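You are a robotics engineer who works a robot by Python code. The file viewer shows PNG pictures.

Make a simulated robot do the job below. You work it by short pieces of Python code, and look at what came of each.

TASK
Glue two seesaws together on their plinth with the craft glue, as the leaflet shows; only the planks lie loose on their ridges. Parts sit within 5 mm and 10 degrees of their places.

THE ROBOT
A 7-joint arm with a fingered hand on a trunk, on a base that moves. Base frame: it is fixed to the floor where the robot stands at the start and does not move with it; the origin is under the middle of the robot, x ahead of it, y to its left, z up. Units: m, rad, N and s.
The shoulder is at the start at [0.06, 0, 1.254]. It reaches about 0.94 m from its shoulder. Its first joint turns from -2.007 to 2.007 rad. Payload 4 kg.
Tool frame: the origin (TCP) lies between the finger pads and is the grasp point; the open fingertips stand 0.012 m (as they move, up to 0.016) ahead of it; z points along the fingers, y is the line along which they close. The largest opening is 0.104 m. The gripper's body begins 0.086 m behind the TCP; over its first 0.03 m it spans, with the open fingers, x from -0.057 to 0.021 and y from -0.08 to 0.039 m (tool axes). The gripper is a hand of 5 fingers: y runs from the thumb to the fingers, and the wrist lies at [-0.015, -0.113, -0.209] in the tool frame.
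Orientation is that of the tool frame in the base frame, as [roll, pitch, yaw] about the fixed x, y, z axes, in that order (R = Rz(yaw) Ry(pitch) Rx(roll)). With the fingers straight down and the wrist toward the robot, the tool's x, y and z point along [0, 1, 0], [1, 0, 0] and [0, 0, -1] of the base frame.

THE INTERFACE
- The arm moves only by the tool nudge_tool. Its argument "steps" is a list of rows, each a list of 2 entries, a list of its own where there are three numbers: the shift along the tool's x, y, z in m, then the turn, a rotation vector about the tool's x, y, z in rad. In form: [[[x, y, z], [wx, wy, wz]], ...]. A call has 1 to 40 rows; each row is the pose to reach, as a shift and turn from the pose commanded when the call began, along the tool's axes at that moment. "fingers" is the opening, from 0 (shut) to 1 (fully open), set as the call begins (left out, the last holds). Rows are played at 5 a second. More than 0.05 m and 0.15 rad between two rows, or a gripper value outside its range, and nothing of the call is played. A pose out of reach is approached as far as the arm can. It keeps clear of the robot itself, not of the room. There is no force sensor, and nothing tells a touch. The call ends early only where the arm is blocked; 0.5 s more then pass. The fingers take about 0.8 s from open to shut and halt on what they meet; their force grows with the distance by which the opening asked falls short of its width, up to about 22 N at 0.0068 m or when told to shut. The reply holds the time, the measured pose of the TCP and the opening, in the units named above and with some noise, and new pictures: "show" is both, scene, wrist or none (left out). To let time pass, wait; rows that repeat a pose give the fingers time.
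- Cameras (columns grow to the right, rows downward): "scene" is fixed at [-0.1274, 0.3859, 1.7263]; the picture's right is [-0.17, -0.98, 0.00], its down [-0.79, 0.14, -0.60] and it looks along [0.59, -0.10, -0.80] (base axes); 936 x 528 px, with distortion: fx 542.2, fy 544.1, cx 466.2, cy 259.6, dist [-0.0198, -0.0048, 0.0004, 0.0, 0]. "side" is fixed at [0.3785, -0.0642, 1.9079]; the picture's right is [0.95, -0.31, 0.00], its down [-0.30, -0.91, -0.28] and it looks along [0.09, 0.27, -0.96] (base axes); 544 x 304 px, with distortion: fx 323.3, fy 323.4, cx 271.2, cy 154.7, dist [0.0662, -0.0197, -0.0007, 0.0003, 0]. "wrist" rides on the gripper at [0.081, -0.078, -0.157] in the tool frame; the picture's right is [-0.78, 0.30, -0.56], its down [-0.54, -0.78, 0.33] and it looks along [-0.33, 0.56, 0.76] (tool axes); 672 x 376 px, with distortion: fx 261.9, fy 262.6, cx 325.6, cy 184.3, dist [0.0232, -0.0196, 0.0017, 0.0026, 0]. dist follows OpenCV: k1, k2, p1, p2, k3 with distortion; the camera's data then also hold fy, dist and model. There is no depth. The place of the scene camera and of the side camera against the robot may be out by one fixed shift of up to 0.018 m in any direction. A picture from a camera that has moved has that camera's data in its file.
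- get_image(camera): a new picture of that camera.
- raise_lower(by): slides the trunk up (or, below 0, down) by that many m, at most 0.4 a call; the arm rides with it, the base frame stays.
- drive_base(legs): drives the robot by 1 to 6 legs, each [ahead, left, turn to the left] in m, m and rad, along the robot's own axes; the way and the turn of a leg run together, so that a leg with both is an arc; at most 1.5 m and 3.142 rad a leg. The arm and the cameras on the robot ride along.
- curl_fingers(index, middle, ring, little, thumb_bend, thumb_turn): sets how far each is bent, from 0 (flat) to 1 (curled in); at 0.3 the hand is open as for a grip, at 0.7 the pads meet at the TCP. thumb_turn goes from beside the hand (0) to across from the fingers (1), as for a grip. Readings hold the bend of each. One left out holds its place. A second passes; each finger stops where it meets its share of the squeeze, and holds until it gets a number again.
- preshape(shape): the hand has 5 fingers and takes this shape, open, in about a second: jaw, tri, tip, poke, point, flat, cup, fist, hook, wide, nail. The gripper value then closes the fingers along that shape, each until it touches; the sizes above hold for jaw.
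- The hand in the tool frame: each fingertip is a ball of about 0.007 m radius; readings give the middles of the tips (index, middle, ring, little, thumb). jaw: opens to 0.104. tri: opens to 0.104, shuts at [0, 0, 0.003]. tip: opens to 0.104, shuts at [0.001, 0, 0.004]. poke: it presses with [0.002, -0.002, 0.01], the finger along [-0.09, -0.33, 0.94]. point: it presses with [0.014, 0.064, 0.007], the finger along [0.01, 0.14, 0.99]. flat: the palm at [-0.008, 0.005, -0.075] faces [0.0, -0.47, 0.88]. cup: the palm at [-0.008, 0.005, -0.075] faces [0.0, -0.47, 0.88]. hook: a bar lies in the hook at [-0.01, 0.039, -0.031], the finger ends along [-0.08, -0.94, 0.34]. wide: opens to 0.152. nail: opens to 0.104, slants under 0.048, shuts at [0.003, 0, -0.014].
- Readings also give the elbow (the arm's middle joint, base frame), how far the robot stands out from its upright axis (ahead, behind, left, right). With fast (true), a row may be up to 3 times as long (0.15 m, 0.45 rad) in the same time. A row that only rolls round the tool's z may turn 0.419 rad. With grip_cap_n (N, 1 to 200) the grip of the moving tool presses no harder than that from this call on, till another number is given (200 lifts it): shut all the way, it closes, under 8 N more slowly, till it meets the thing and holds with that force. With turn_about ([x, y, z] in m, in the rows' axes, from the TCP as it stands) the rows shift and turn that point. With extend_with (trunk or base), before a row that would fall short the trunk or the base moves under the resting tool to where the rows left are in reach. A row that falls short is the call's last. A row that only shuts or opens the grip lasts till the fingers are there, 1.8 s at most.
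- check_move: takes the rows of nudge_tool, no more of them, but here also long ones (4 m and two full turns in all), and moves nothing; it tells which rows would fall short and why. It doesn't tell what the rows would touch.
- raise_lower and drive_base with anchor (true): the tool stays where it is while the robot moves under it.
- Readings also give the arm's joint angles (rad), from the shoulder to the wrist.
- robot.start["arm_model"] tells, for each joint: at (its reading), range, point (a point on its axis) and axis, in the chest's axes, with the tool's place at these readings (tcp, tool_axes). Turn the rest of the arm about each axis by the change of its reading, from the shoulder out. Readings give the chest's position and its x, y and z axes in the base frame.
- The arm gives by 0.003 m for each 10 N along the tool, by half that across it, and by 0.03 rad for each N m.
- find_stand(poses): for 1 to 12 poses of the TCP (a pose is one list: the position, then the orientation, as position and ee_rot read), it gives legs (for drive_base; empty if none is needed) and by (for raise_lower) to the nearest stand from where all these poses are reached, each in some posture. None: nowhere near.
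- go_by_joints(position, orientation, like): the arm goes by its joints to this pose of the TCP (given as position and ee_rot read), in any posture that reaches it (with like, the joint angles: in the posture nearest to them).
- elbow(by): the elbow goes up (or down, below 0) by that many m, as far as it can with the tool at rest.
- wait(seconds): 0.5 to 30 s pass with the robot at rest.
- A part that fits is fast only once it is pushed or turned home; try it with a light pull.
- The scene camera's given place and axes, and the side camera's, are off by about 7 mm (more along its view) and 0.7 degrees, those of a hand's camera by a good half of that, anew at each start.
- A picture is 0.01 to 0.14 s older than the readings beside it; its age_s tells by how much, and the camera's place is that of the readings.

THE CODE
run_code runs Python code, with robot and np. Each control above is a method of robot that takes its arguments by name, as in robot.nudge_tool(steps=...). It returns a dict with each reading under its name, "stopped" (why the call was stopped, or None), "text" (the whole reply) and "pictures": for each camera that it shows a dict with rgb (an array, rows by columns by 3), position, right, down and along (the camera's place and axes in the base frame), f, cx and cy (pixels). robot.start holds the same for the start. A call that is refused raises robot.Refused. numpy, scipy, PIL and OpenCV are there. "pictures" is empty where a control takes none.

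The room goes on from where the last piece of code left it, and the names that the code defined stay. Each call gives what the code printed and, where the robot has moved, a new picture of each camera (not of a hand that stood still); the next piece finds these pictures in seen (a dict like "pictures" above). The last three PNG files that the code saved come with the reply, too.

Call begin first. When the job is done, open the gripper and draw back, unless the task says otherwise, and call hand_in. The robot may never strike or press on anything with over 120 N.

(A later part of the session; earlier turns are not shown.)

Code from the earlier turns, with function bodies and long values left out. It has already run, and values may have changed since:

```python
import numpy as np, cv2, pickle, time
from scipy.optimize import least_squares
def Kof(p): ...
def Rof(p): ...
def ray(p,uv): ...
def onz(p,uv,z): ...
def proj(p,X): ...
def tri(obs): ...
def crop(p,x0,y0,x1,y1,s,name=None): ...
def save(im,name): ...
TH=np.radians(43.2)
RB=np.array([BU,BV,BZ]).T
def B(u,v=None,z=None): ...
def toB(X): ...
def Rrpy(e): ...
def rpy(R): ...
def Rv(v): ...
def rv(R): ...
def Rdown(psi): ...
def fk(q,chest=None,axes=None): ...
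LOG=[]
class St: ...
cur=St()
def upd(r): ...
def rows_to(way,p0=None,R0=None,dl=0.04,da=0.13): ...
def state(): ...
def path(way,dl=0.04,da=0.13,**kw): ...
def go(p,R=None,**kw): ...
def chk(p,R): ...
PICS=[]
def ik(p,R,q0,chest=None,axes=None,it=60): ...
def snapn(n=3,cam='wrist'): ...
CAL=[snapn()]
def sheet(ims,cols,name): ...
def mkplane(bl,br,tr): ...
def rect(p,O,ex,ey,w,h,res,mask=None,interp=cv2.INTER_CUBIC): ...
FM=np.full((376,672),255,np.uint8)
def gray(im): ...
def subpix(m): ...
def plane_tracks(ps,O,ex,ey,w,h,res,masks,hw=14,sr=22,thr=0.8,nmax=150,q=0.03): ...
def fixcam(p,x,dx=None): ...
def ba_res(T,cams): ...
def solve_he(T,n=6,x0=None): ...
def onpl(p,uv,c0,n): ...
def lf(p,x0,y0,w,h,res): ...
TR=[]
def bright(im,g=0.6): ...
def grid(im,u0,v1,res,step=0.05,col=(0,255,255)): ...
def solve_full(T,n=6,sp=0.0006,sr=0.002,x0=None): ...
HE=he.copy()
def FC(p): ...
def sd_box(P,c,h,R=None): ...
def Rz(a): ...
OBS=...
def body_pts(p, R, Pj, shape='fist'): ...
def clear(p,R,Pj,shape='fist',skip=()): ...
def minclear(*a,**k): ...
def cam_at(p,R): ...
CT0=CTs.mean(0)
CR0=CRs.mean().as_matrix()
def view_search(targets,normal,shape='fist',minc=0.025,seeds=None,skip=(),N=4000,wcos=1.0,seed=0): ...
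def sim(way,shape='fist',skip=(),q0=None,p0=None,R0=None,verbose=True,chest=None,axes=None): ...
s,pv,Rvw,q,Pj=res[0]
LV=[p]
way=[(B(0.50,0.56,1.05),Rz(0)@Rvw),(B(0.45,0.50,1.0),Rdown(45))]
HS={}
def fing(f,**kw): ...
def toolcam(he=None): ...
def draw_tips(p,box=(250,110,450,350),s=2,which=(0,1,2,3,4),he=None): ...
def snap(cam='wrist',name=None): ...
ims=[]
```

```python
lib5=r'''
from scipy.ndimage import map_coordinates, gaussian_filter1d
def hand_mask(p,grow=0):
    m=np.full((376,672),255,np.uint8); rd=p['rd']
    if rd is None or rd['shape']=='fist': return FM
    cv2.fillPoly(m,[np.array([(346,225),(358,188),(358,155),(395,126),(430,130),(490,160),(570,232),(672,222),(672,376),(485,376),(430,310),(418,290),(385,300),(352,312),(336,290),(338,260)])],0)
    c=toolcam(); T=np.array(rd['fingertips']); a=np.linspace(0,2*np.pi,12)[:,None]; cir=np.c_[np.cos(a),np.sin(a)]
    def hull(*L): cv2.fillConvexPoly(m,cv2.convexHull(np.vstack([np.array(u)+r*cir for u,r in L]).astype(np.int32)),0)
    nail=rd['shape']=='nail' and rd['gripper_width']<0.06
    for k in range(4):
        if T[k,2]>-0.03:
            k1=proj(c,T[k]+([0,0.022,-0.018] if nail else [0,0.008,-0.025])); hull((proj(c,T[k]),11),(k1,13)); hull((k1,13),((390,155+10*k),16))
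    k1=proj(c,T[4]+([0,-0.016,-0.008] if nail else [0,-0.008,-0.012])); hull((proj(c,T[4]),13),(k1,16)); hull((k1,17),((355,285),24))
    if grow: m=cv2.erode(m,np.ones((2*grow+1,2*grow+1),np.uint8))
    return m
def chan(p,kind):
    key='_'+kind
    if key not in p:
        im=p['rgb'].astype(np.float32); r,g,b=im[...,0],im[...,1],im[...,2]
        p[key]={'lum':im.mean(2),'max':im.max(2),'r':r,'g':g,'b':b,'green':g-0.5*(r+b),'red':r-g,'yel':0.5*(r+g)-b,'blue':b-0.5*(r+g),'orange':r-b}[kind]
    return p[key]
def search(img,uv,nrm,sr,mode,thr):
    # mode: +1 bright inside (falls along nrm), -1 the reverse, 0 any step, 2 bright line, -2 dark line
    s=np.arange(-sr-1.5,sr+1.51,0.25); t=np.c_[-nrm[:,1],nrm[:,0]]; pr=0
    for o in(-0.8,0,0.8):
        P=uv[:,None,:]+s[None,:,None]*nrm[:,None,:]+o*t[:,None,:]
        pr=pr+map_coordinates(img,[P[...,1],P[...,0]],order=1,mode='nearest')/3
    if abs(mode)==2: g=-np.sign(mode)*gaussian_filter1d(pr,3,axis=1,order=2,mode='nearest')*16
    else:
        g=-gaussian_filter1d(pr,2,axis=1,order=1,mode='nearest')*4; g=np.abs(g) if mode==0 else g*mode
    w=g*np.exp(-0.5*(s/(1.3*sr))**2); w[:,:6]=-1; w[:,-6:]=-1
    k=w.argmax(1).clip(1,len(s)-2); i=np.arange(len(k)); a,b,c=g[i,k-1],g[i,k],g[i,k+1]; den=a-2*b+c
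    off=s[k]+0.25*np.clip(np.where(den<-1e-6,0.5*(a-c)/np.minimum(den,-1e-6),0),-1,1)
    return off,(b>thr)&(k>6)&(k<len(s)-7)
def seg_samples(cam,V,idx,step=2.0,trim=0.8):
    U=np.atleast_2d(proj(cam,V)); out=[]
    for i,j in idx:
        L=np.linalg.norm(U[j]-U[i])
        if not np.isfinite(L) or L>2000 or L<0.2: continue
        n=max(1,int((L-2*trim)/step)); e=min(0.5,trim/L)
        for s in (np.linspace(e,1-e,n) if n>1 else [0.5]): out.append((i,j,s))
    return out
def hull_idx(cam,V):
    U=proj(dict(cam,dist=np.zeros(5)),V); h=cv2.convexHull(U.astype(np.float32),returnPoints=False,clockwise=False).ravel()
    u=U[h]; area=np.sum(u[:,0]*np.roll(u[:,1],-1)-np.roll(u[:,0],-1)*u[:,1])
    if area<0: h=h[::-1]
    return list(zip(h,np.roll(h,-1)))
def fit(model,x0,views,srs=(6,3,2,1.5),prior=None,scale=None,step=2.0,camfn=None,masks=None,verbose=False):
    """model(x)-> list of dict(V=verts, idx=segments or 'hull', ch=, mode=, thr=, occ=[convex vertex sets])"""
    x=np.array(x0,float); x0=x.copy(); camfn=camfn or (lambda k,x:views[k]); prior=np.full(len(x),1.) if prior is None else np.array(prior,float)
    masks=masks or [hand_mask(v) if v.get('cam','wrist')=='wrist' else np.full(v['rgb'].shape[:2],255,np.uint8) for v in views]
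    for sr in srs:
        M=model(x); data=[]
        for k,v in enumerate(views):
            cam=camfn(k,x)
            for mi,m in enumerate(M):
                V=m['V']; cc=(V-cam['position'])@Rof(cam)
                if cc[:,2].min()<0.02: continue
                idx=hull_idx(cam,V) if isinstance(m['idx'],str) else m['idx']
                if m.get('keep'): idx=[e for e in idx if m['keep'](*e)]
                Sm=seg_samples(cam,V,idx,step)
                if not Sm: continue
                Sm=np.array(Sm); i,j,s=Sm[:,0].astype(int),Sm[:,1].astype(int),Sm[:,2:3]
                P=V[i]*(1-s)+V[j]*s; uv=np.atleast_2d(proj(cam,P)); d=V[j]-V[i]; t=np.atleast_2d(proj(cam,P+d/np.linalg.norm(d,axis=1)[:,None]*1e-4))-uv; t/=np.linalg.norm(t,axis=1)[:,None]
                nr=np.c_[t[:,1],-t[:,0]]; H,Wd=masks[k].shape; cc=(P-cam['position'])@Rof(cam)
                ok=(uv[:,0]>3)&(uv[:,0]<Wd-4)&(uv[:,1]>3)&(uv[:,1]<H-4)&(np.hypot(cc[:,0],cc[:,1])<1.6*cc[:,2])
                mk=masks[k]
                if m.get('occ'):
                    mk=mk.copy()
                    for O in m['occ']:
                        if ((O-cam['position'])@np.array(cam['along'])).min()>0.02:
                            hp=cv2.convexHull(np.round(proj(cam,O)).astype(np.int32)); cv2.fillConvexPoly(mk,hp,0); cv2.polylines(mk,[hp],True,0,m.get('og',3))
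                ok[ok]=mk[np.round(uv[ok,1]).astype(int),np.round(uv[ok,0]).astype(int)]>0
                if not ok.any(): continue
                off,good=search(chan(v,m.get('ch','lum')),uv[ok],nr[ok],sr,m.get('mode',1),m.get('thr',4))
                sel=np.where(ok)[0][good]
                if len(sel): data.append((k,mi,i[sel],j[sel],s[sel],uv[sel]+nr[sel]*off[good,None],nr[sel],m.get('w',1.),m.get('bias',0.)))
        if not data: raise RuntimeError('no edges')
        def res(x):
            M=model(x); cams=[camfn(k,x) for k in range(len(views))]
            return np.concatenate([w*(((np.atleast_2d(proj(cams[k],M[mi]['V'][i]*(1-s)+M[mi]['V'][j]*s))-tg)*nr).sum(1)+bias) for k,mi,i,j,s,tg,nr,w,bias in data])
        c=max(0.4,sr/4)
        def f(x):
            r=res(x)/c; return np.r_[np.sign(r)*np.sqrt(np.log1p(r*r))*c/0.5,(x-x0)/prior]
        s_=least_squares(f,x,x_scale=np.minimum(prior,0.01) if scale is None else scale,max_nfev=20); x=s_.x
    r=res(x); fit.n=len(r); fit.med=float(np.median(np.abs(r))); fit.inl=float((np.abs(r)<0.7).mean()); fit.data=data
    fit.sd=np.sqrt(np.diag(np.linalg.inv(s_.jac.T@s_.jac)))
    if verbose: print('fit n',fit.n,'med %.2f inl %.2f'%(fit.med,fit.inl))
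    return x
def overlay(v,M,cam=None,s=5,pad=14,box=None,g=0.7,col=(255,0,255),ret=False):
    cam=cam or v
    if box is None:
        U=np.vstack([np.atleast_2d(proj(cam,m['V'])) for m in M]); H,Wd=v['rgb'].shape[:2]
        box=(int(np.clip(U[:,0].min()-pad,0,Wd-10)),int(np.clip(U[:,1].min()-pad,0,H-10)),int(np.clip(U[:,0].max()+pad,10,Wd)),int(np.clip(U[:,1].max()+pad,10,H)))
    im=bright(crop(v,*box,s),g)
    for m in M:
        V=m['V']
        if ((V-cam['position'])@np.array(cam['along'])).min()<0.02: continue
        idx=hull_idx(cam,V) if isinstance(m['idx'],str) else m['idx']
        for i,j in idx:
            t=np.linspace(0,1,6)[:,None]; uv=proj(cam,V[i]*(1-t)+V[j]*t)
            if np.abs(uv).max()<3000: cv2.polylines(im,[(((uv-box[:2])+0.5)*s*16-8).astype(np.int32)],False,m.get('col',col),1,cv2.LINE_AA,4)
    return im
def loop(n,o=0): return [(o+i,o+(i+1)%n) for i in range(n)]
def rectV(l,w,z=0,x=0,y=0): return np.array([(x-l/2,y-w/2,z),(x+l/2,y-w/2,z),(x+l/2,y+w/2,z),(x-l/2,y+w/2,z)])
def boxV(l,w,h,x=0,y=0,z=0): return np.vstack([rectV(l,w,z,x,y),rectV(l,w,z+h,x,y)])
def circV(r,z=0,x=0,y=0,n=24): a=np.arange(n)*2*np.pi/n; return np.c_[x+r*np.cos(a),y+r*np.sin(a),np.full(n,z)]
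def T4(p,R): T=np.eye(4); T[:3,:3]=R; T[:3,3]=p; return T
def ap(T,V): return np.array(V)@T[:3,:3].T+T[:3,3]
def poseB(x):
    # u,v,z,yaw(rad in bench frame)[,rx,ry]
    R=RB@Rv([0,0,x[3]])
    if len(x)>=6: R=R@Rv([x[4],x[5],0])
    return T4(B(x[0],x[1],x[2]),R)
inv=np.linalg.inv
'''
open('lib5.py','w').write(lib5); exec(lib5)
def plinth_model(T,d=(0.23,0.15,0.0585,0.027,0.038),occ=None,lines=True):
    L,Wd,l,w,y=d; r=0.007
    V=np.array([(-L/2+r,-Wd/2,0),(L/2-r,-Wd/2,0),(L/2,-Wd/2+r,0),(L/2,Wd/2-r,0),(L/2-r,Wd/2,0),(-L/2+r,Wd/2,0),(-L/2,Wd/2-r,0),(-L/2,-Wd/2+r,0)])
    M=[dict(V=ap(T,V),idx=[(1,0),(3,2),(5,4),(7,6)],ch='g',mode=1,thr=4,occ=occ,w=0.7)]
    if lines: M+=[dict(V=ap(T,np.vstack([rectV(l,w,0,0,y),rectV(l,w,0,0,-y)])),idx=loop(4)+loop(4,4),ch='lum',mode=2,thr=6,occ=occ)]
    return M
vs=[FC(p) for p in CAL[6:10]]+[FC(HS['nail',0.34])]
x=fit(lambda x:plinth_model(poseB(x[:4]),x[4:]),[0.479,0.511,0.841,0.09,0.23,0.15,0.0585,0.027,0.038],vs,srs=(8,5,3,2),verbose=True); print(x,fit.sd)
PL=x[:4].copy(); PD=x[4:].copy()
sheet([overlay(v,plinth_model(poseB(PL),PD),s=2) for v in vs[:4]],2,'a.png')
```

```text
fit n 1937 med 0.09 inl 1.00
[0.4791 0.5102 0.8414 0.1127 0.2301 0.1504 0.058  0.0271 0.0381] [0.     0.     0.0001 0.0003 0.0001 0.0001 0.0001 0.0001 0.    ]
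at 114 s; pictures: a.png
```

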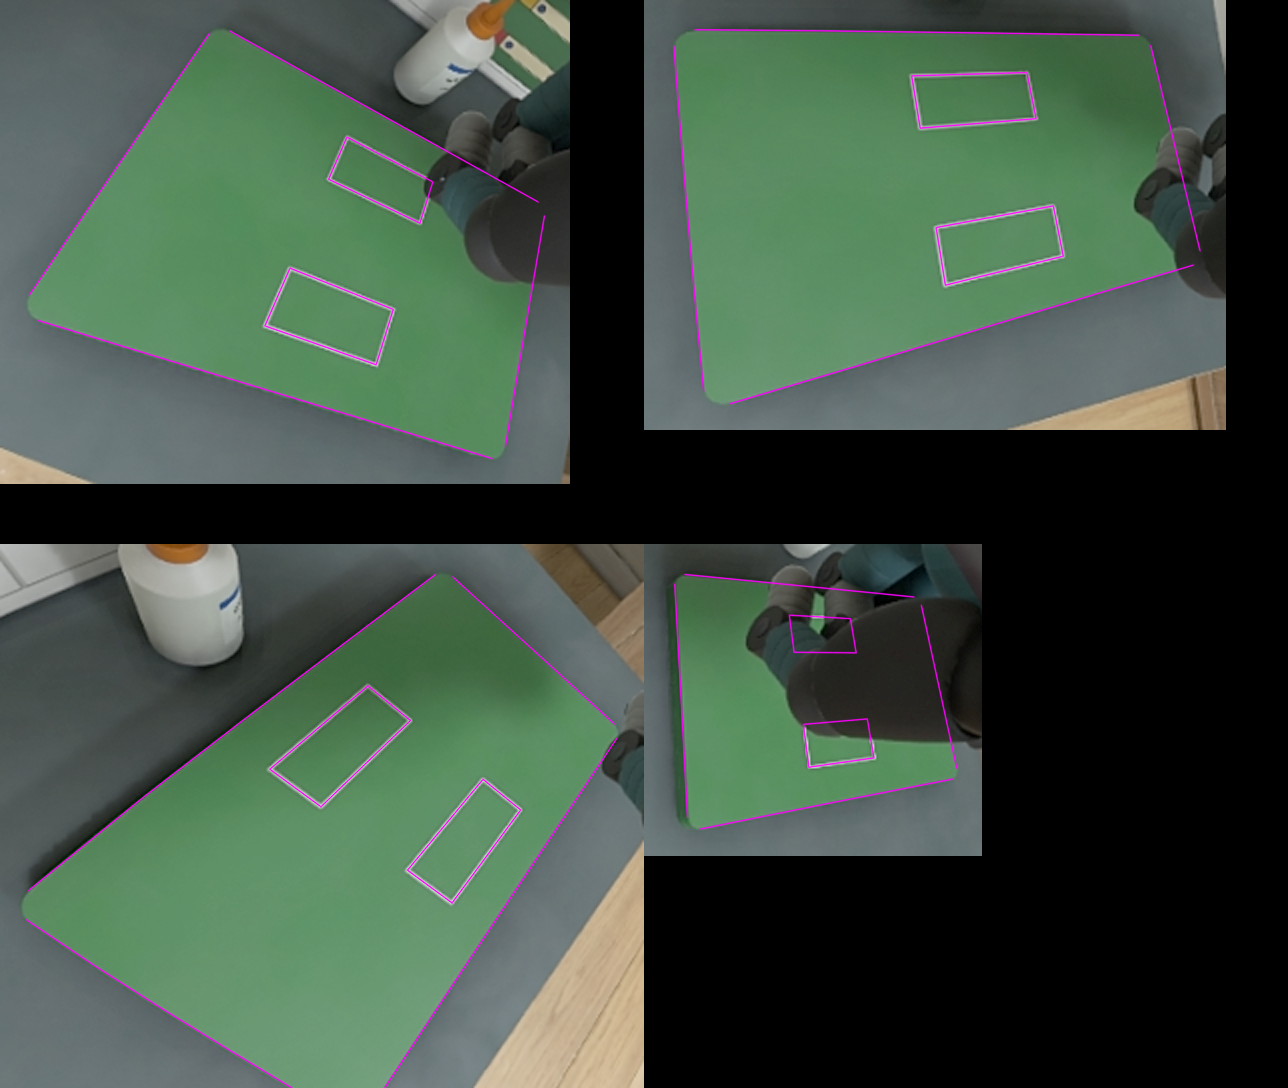

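```python
PD=np.array([0.230,0.150,0.058,0.027,0.038])
def bottle_model(T,d):
    rb,h1,h2,rc,h3,rn,h4,rt=d
    body=ap(T,np.vstack([circV(rb-0.002,0),circV(rb,0.002),circV(rb,h1),circV(rc,h2)]))
    cap=ap(T,np.vstack([circV(rc,h2),circV(rc,h3)])); noz=ap(T,np.vstack([circV(rn,h3,n=12),circV(rt,h4,n=12)]))
    return [dict(V=body,idx='hull',ch='lum',mode=0,thr=4,occ=[cap]),dict(V=cap,idx='hull',ch='orange',mode=1,thr=8,occ=[noz]),dict(V=noz,idx='hull',ch='orange',mode=1,thr=8,occ=[cap],w=2)]
vs=[FC(p) for p in [CAL[0],CAL[1],CAL[4],CAL[5],CAL[6],CAL[7],CAL[8],LV[0],LV[1],HS['tip',0.15]]]
x0=[0.469,0.632,0.825,0.017,0.072,0.082,0.008,0.090,0.004,0.108,0.001]
x=fit(lambda x:bottle_model(poseB([*x[:3],0]),x[3:]),x0,vs,srs=(7,5,3,2),verbose=True,step=1.2,prior=[0.01]*11); print(x,fit.sd)
BT=x[:3].copy(); BD=x[3:].copy()
sheet([overlay(v,bottle_model(poseB([*BT,0]),BD),s=3,pad=6) for v in [vs[i] for i in(0,1,5,6,7,8)]],2,'a.png')
# flat parts
def flat_model(T,l,w,h,ch='max'): return [dict(V=ap(T,boxV(l,w,h)),idx='hull',ch=ch,mode=1,thr=4)]
TRf=[FC(p) for p in TR]+[FC(CAL[5])]
init={'S1':(-0.082,0.641,-50,0.04,0.025,0.002),'S2':(0.040,0.707,82,0.04,0.025,0.002),'L1':(0.038,0.632,18,0.056,0.025,0.002),'L2':(-0.246,0.767,-62,0.056,0.025,0.002),
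'R1':(-0.039,0.741,0,0.025,0.025,0.003),'R2':(0.166,0.686,-22,0.025,0.025,0.003),'Y1':(-0.137,0.546,50,0.025,0.025,0.003),'Y2':(-0.245,0.649,15,0.025,0.025,0.003)}
ims=[]; PART={}
for k,(u,v,a,l,w,h) in init.items():
    ch={'R':'r','Y':'yel'}.get(k[0],'max'); tilt=0.3 if k in('L1','L2','Y2') else 0.002
    z=0.829 if tilt>0.1 else 0.827
    x=fit(lambda x:flat_model(poseB(x[:6]),*x[6:],ch),[u,v,z,np.radians(a),0,0,l,w,h],TRf,srs=(6,4,3,2,1.5),prior=[.01,.01,.005,.3,tilt,tilt,.004,.003,.002],step=1.5)
    print(k,np.round(x[:3],4),np.round(np.degrees(x[3:6]),1),np.round(x[6:]*1000,1),fit.n,round(fit.med,2),round(fit.inl,2)); PART[k]=x
    ks=sorted({d[0] for d in fit.data},key=lambda kk:-sum(len(d[2]) for d in fit.data if d[0]==kk))[:2]
    ims+=[overlay(TRf[i],flat_model(poseB(x[:6]),*x[6:]),s=4,pad=6) for i in ks]
sheet(ims,4,'b.png')
```

```text
fit n 1727 med 0.25 inl 0.77
[0.4689 0.6353 0.82   0.0182 0.0674 0.0776 0.0091 0.0877 0.0054 0.1112 0.0013] [0.     0.     0.0001 0.     0.0001 0.0001 0.     0.0002 0.0001 0.0001 0.    ]
S1 [-0.0838  0.6433  0.827 ] [-48.3   0.   -0. ] [40.  25.1  0.2] 502 0.1 1.0
S2 [0.0397 0.7096 0.8271] [81.4 -0.  -0. ] [40.3 24.9  0.6] 297 0.07 0.99
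L1 [0.0367 0.6308 0.8326] [ 13.5   1.  -12.9] [55.8 25.1  0.9] 546 0.08 1.0
L2 [-0.2471  0.7669  0.8309] [-60.6  -0.4  -7.5] [54.3 25.   1.2] 144 0.11 0.98
R1 [-0.0393  0.743   0.8292] [2.1 0.  0. ] [24.7 24.8  0.6] 268 0.07 0.97
R2 [0.166  0.6875 0.8292] [-22.7  -0.    0. ] [24.3 24.7  1.2] 171 0.08 0.98
Y1 [-0.1386  0.5468  0.8284] [51.3  0.  -0. ] [25.  25.1  0.8] 357 0.14 0.99
Y2 [-0.2452  0.6466  0.8317] [ -4.    0.9 -26.2] [24.8 24.3  3.7] 127 0.1 0.98
at 114 s; pictures: a.png, b.png
```

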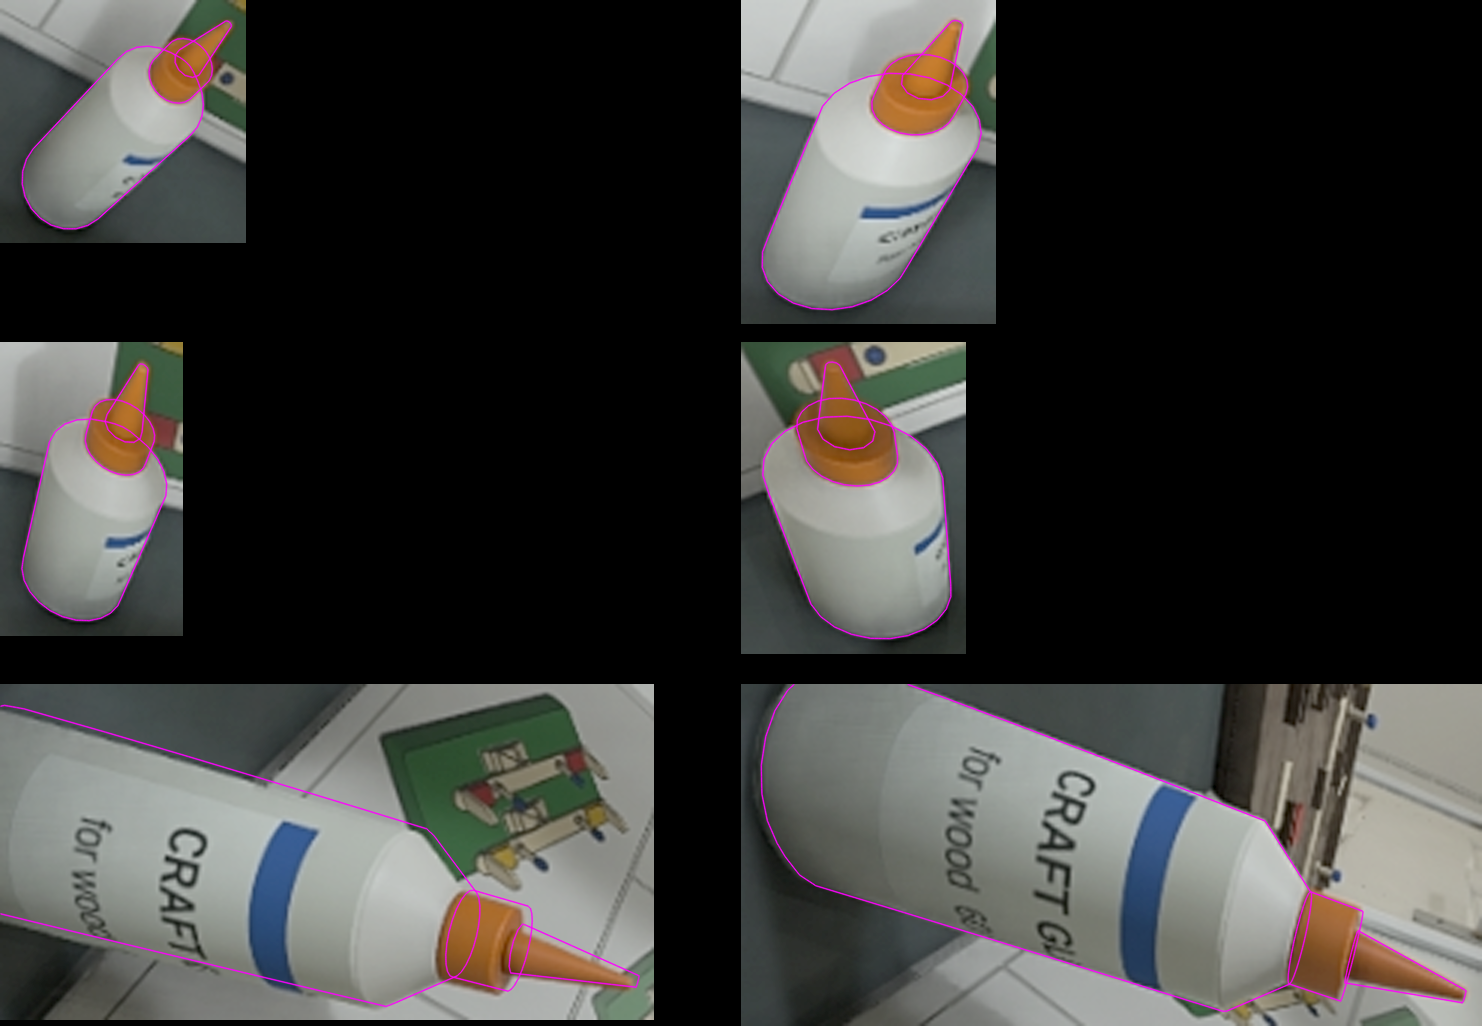

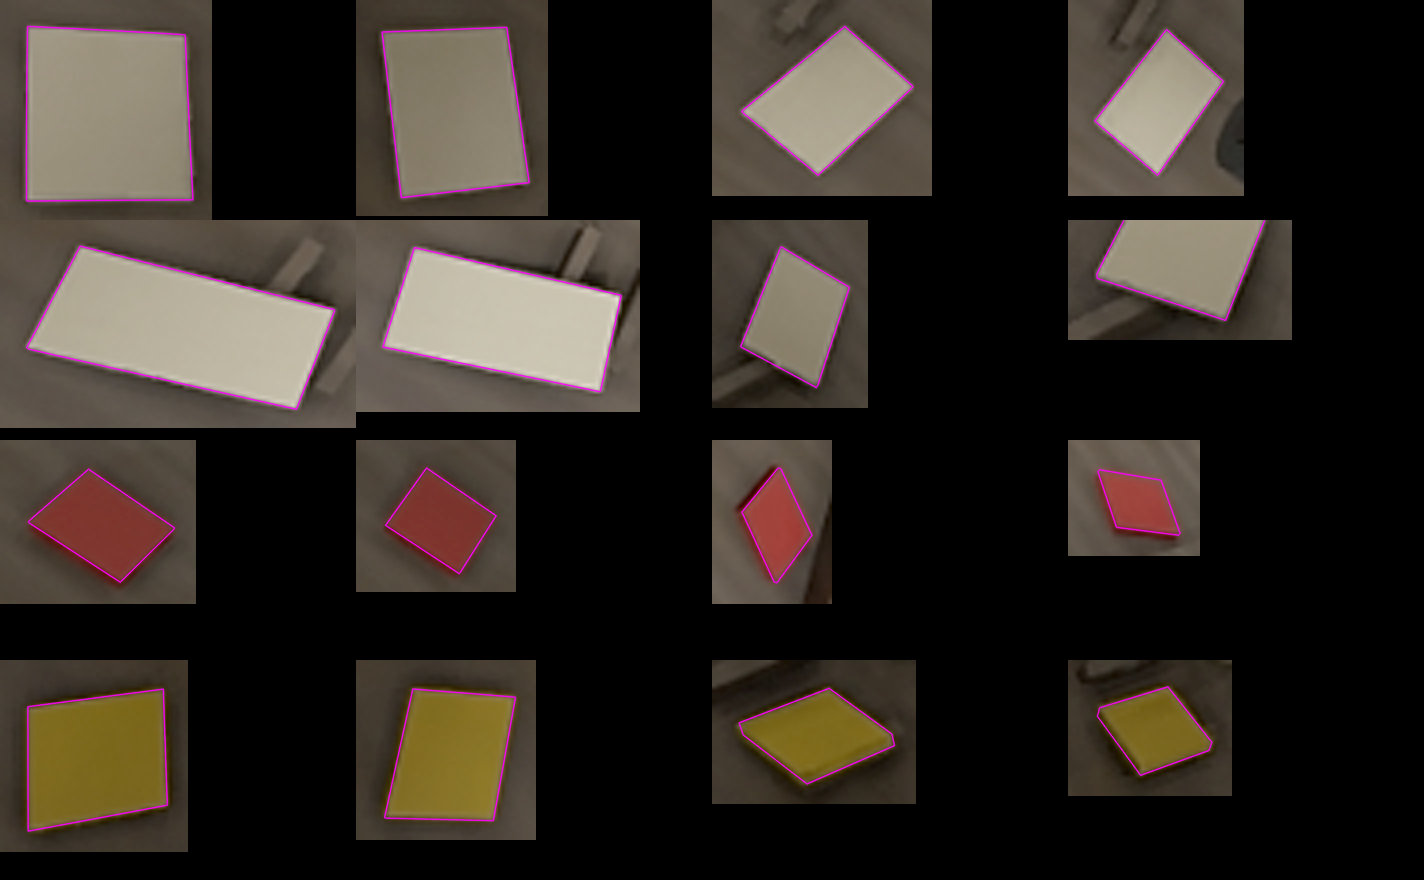

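```python
def base_now():
    x,y,h=cur.r['robot x, y, heading']; b=toB([x,y,0]); return b[0],b[1],h
def drive_to(u,v,h=TH,**kw):
    x,y,h0=cur.r['robot x, y, heading']; d=B(u,v,0)[:2]-[x,y]; c,s=np.cos(h0),np.sin(h0)
    legs=[[c*d[0]+s*d[1],-s*d[0]+c*d[1],0]] if np.linalg.norm(d)>0.008 else []
    if abs(h-h0)>0.02: legs.append([0,0,h-h0])
    if legs: upd(robot.drive_base(legs=[[float(a) for a in l] for l in legs],**kw))
    print('base',np.round(base_now(),3))
u,v,h=base_now(); drive_to(u,v); state()
drive_to(0.0,0.02); state()
```

```text
base [0.332 0.003 0.762]
t 115.8 tcpB [0.0725 0.4425 1.0008] rpy [-179.7    0.1  178.8] w 0.0153 q [-0.4   0.66  0.1   2.08 -0.59 -0.25  0.29] elbowB [0.248 0.258 1.532] chest z 1.2541
base [0.001 0.017 0.772]
t 118.4 tcpB [-0.262   0.4551  1.0004] rpy [-179.8    0.   179.2] w 0.0153 q [-0.4   0.66  0.1   2.08 -0.59 -0.25  0.29] elbowB [-0.086  0.27   1.534] chest z 1.2528
at 118 s; pictures: scene, wrist, side
```

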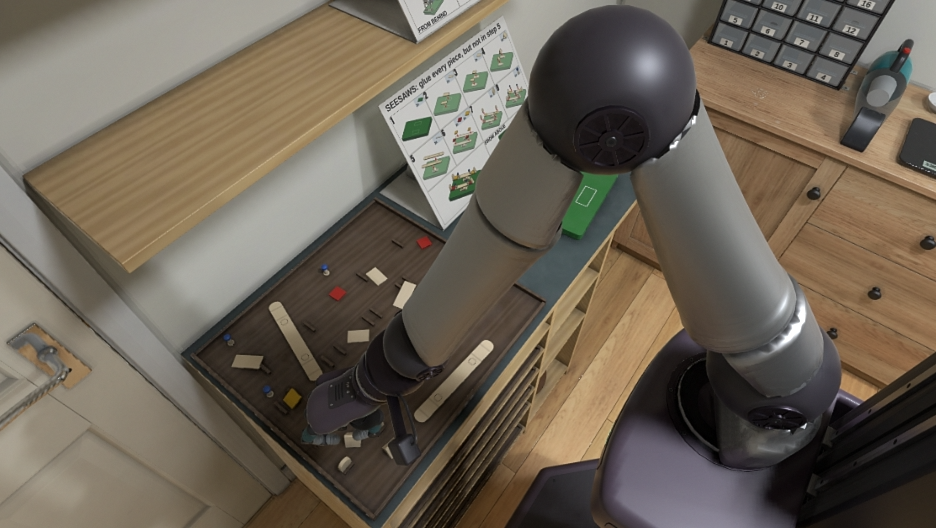

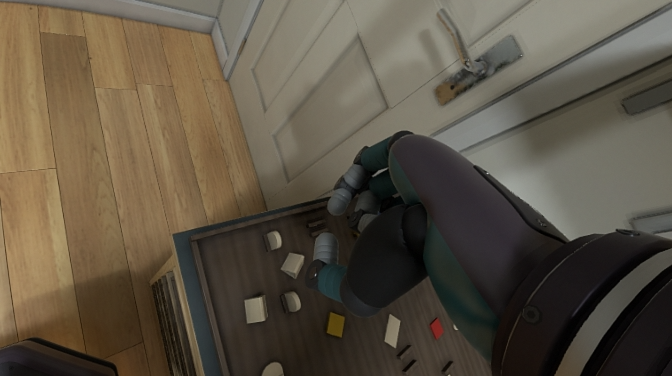

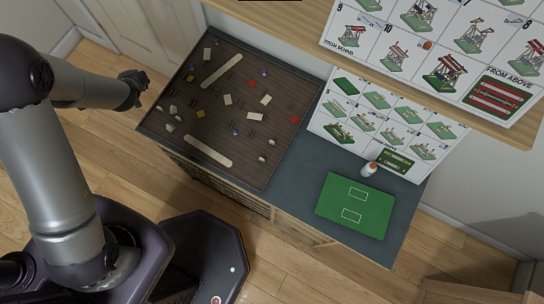

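```python
upd(robot.preshape(shape='fist'))
OBS['parts']=((-0.055,0.628,0.84),(0.245,0.225,0.018),None)
OBS['bottle']=((0.469,0.635,0.875),(0.018,0.018,0.057),None)
OBS['plinth']=((0.479,0.510,0.831),(0.116,0.076,0.0105),Rz(6.5))
go(B(-0.15,0.48,0.98),Rdown(43),dl=0.03); state()
tg=[B(-0.2+a,0.44,0.835+b) for a in(-0.02,0.02) for b in(-0.012,0.02)]
res=view_search(tg,B(0.1,-0.9,0.4)/np.linalg.norm([0.1,0.9,0.4]),N=8000,seed=1,minc=0.018)
for s,p,R,q,Pj in res: print(round(s,2),toB(p),toB(R[:,2]),toB(R[:,1]),np.round(q,2),minclear(p,R,Pj),toB(cam_at(p,R)['position']))
```

```text
t 122.6 tcpB [-0.1492  0.4806  0.98  ] rpy [-179.9   -0.1  133.2] w 0.0001 q [-0.78  0.74 -0.41  2.18  0.19 -0.3   0.37] elbowB [-0.166  0.238  1.516] chest z 1.2528
3.87 [-0.1278  0.5547  0.9003] [ 0.5501  0.6388 -0.5379] [-0.6664  0.724   0.1783] [-1.43  1.72 -0.84  1.94  0.74 -0.64 -0.05] ('parts', 0.025) [-0.1999  0.3741  0.9033]
3.47 [-0.179   0.555   0.9198] [ 0.0347  0.8982 -0.4382] [-0.8296  0.2703  0.4885] [-1.11  1.71 -0.66  1.93  0.52 -1.56 -0.04] ('parts', 0.021) [-0.1614  0.3641  0.8873]
3.45 [-0.2215  0.5625  0.8982] [ 0.2971  0.8321 -0.4684] [-0.9529  0.2893 -0.0907] [-1.37  1.63 -0.84  1.9   0.27 -0.9  -0.27] ('parts', 0.024) [-0.1946  0.3701  0.9079]
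3.44 [-0.1608  0.5406  0.9303] [ 0.2378  0.8764 -0.4188] [-0.7637  0.4351  0.4769] [-1.32  1.72 -0.68  1.99  0.81 -1.29 -0.02] ('parts', 0.036) [-0.1839  0.3508  0.8942]
3.43 [-0.2151  0.5551  0.8995] [ 0.3827  0.8645 -0.3259] [-0.9239  0.3585 -0.134 ] [-1.58  1.82 -0.92  1.88  0.53 -0.72 -0.28] ('parts', 0.02) [-0.1993  0.3618  0.8859]
at 123 s; pictures: scene, wrist, side
```

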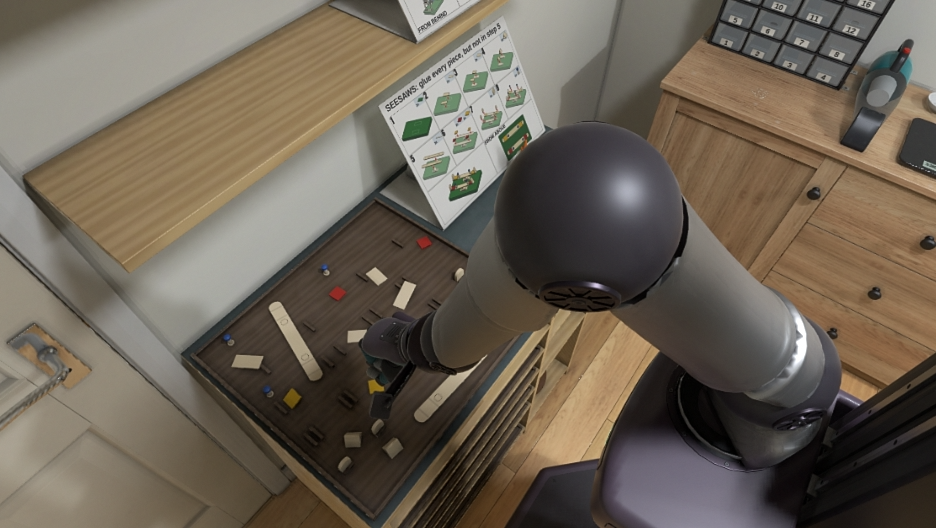

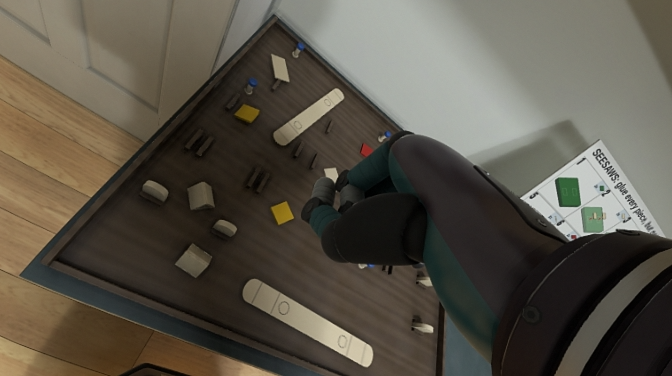

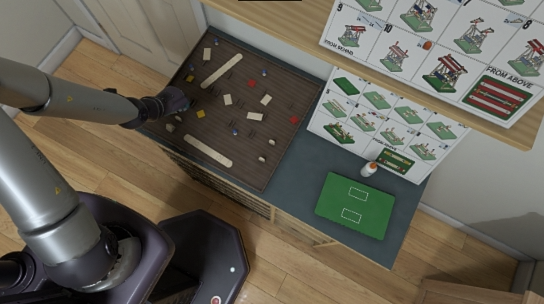

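```python
s,pv,Rvw,q,Pj=res[0]
way=[(pv+B(0,0,0.04),Rvw),(pv+B(0,0,0.003),Rvw)]
c=sim(way)
assert c[0]>0.015
path(way,dl=0.025,da=0.1); state(); CV=[snapn()]
for d in [(-0.05,0.0,0.003),(0.05,0,0.003),(0.155,-0.01,0.0)]:
    way=[(pv+B(*d),Rvw)]; c=sim(way); assert c[0]>0.015
    path(way,dl=0.025); CV.append(snapn())
sheet([bright(crop(p,0,0,340,376,2),0.7) for p in CV],2,'a.png')
```

```text
clear {'bench': 0.058, 'tray': 0.045, 'parts': 0.028} err 0.0 jm [0.53 1.   1.69 0.49 2.13 1.36 2.7 ] q [-1.43  1.7  -0.84  1.95  0.73 -0.64 -0.06]
t 125.9 tcpB [-0.1289  0.5552  0.9035] rpy [161.5  55.9 160.3] w 0.0001 q [-1.44  1.72 -0.84  1.94  0.75 -0.64 -0.07] elbowB [-0.344  0.119  1.202] chest z 1.2554
clear {'bench': 0.058, 'tray': 0.044, 'parts': 0.027} err 0.0 jm [0.44 1.   1.69 0.75 1.99 1.44 2.83] q [-1.52  1.71 -0.87  1.86  0.87 -0.49 -0.18]
clear {'bench': 0.058, 'tray': 0.044, 'parts': 0.027} err 0.0 jm [0.49 0.97 1.71 0.65 2.09 1.22 2.9 ] q [-1.33  1.73 -0.83  2.    0.62 -0.79  0.04]
clear {'bench': 0.056, 'tray': 0.045, 'parts': 0.025} err 0.0 jm [0.67 0.82 1.72 0.58 2.27 0.93 2.79] q [-1.12  1.89 -0.85  2.07  0.52 -1.07  0.21]
at 132 s; pictures: scene, wrist, side, a.png
```

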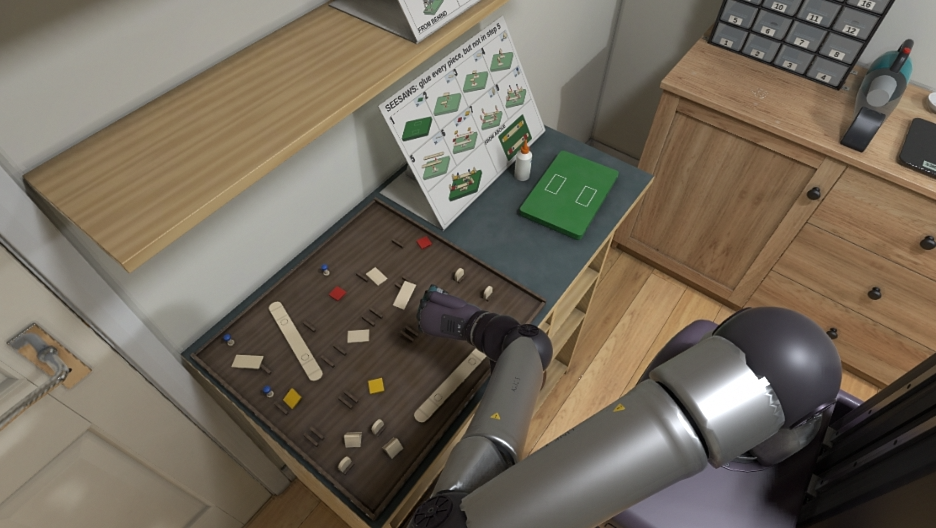

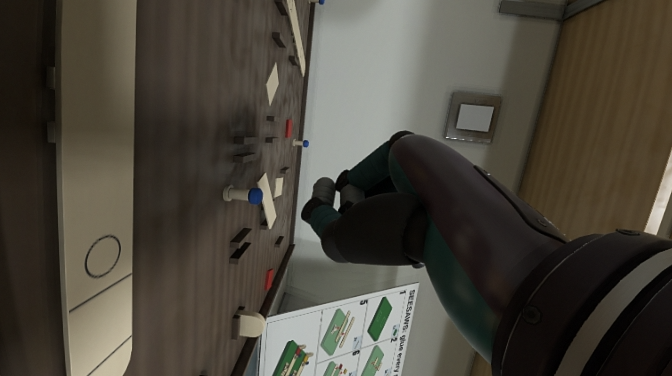

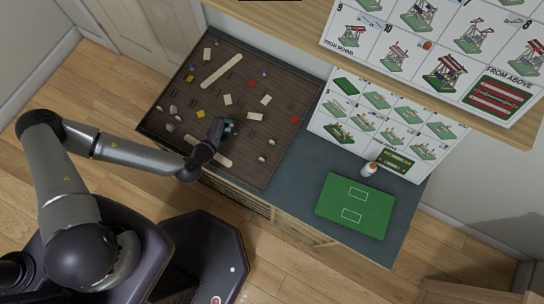

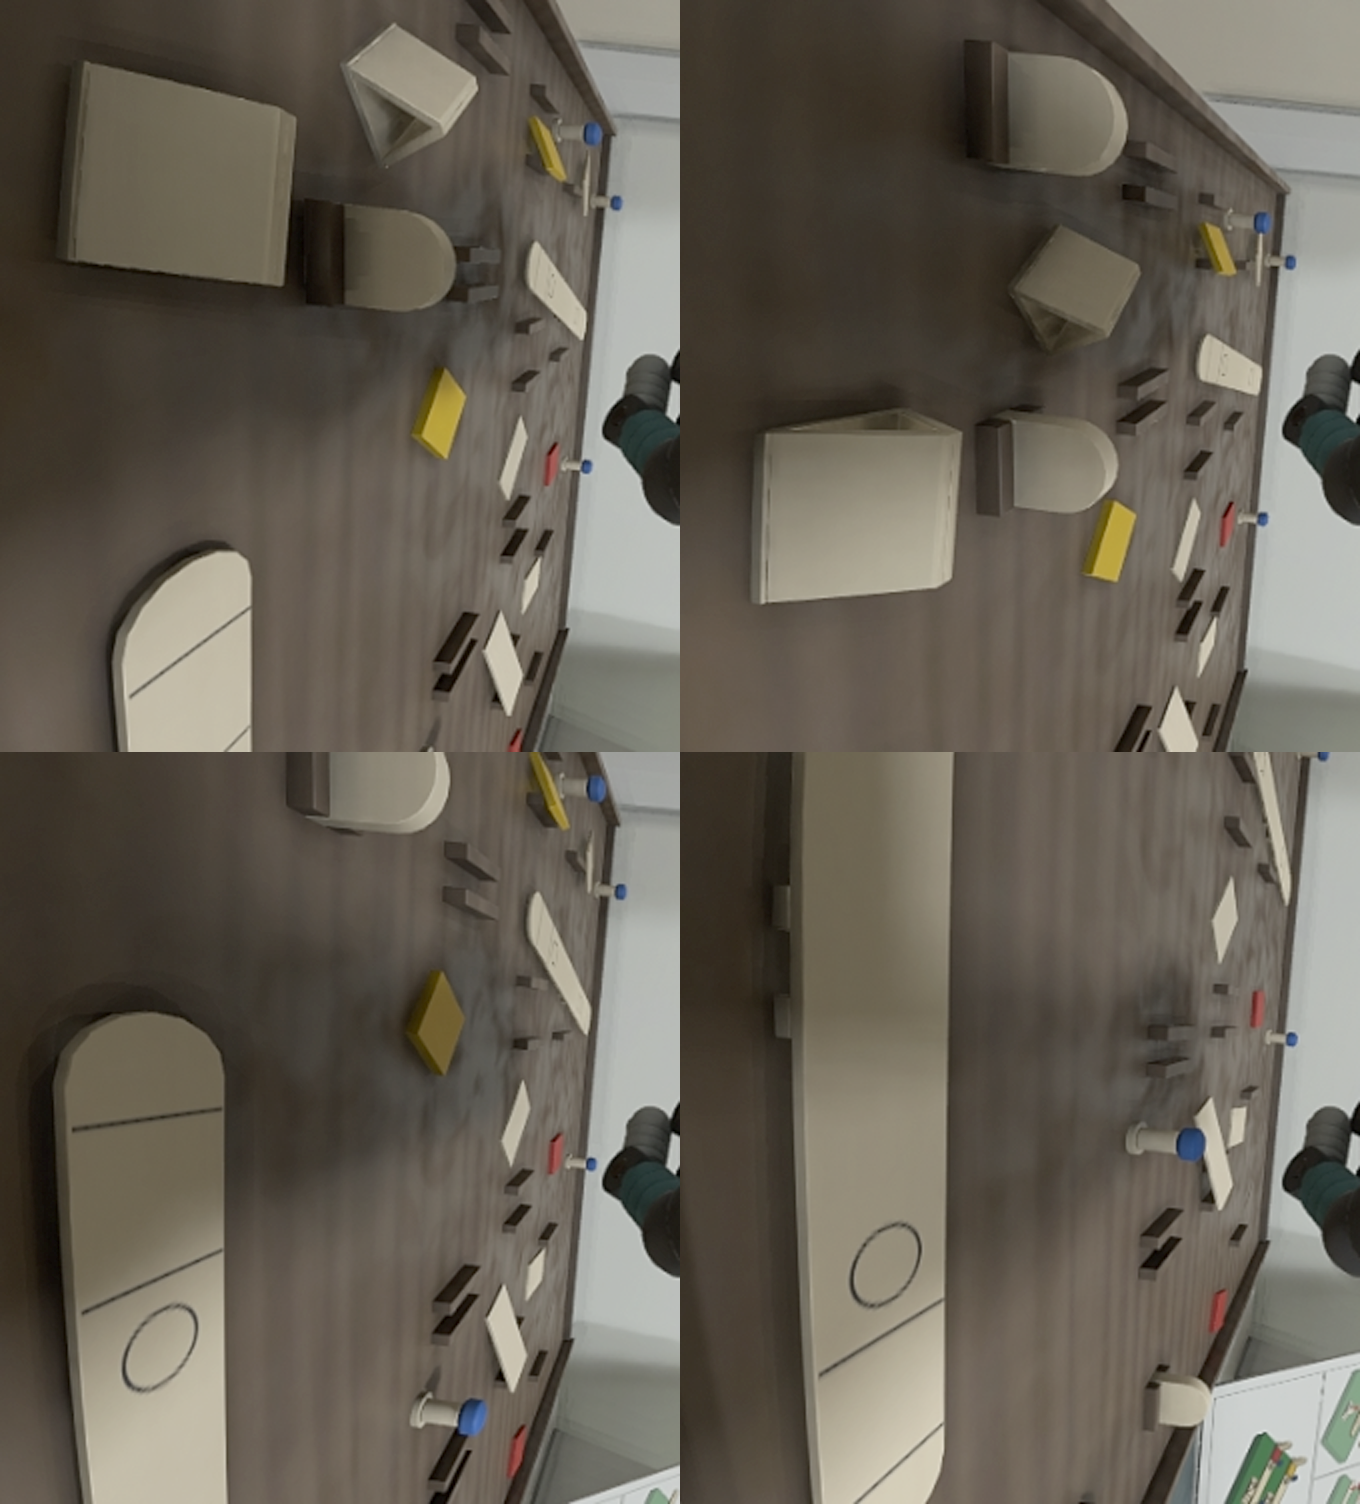

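```python
def rot(im): return np.ascontiguousarray(np.rot90(im))
sheet([rot(bright(crop(CV[0],160,0,250,95,8),0.7)),rot(bright(crop(CV[1],25,190,150,310,6),0.7))],2,'a.png')
# localise the close views against the tray map is not needed; fit with small camera corrections
def ridgeV(b,t,h,w,hb=0.002):
    pr=[(-b/2,0),(b/2,0),(b/2,hb),(t/2,h),(-t/2,h),(-b/2,hb)]
    return np.array([(x,y,z) for y in(-w/2,w/2) for x,z in pr])
def ridge_model(T,d): return [dict(V=ap(T,ridgeV(*d)),idx='hull',ch='max',mode=1,thr=3)]
def withcams(views,n):
    return lambda k,x: fixcam(views[k],np.zeros(6),x[n+6*k:n+6*k+6])
CP=[0.0005]*3+[0.0012]*3
vs=[FC(p) for p in CV[:2]]+[FC(TR[i]) for i in(1,2,3,4)]
n=12
x0=np.r_[-0.2,0.449,0.8255,np.radians(87),-0.231,0.511,np.radians(38),0.027,0.003,0.022,0.025,0.002,np.zeros(6*len(vs))]
mod=lambda x: ridge_model(poseB(x[:4]),x[7:12])+ridge_model(poseB([x[4],x[5],x[2],x[6]]),x[7:12])
x=fit(mod,x0,vs,srs=(9,6,3,2),prior=[.005,.005,.001,.2,.005,.005,.2,.004,.002,.004,.001,.001]+CP*len(vs),camfn=withcams(vs,n),verbose=True); print(x[:n],fit.sd[:n])
RGX=x.copy()
sheet([overlay(vs[k],mod(x),cam=withcams(vs,n)(k,x),s=4,pad=6) for k in range(4)],2,'b.png')
```

```text
fit n 904 med 0.11 inl 0.95
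[-0.2032  0.4508  0.8262  1.4263 -0.2325  0.5127  0.6837  0.0251  0.003   0.0184  0.0251 -0.0004] [0.0002 0.0003 0.0004 0.0016 0.0003 0.0003 0.0034 0.0001 0.0002 0.0001 0.0001 0.0002]
at 132 s; pictures: a.png, b.png
```

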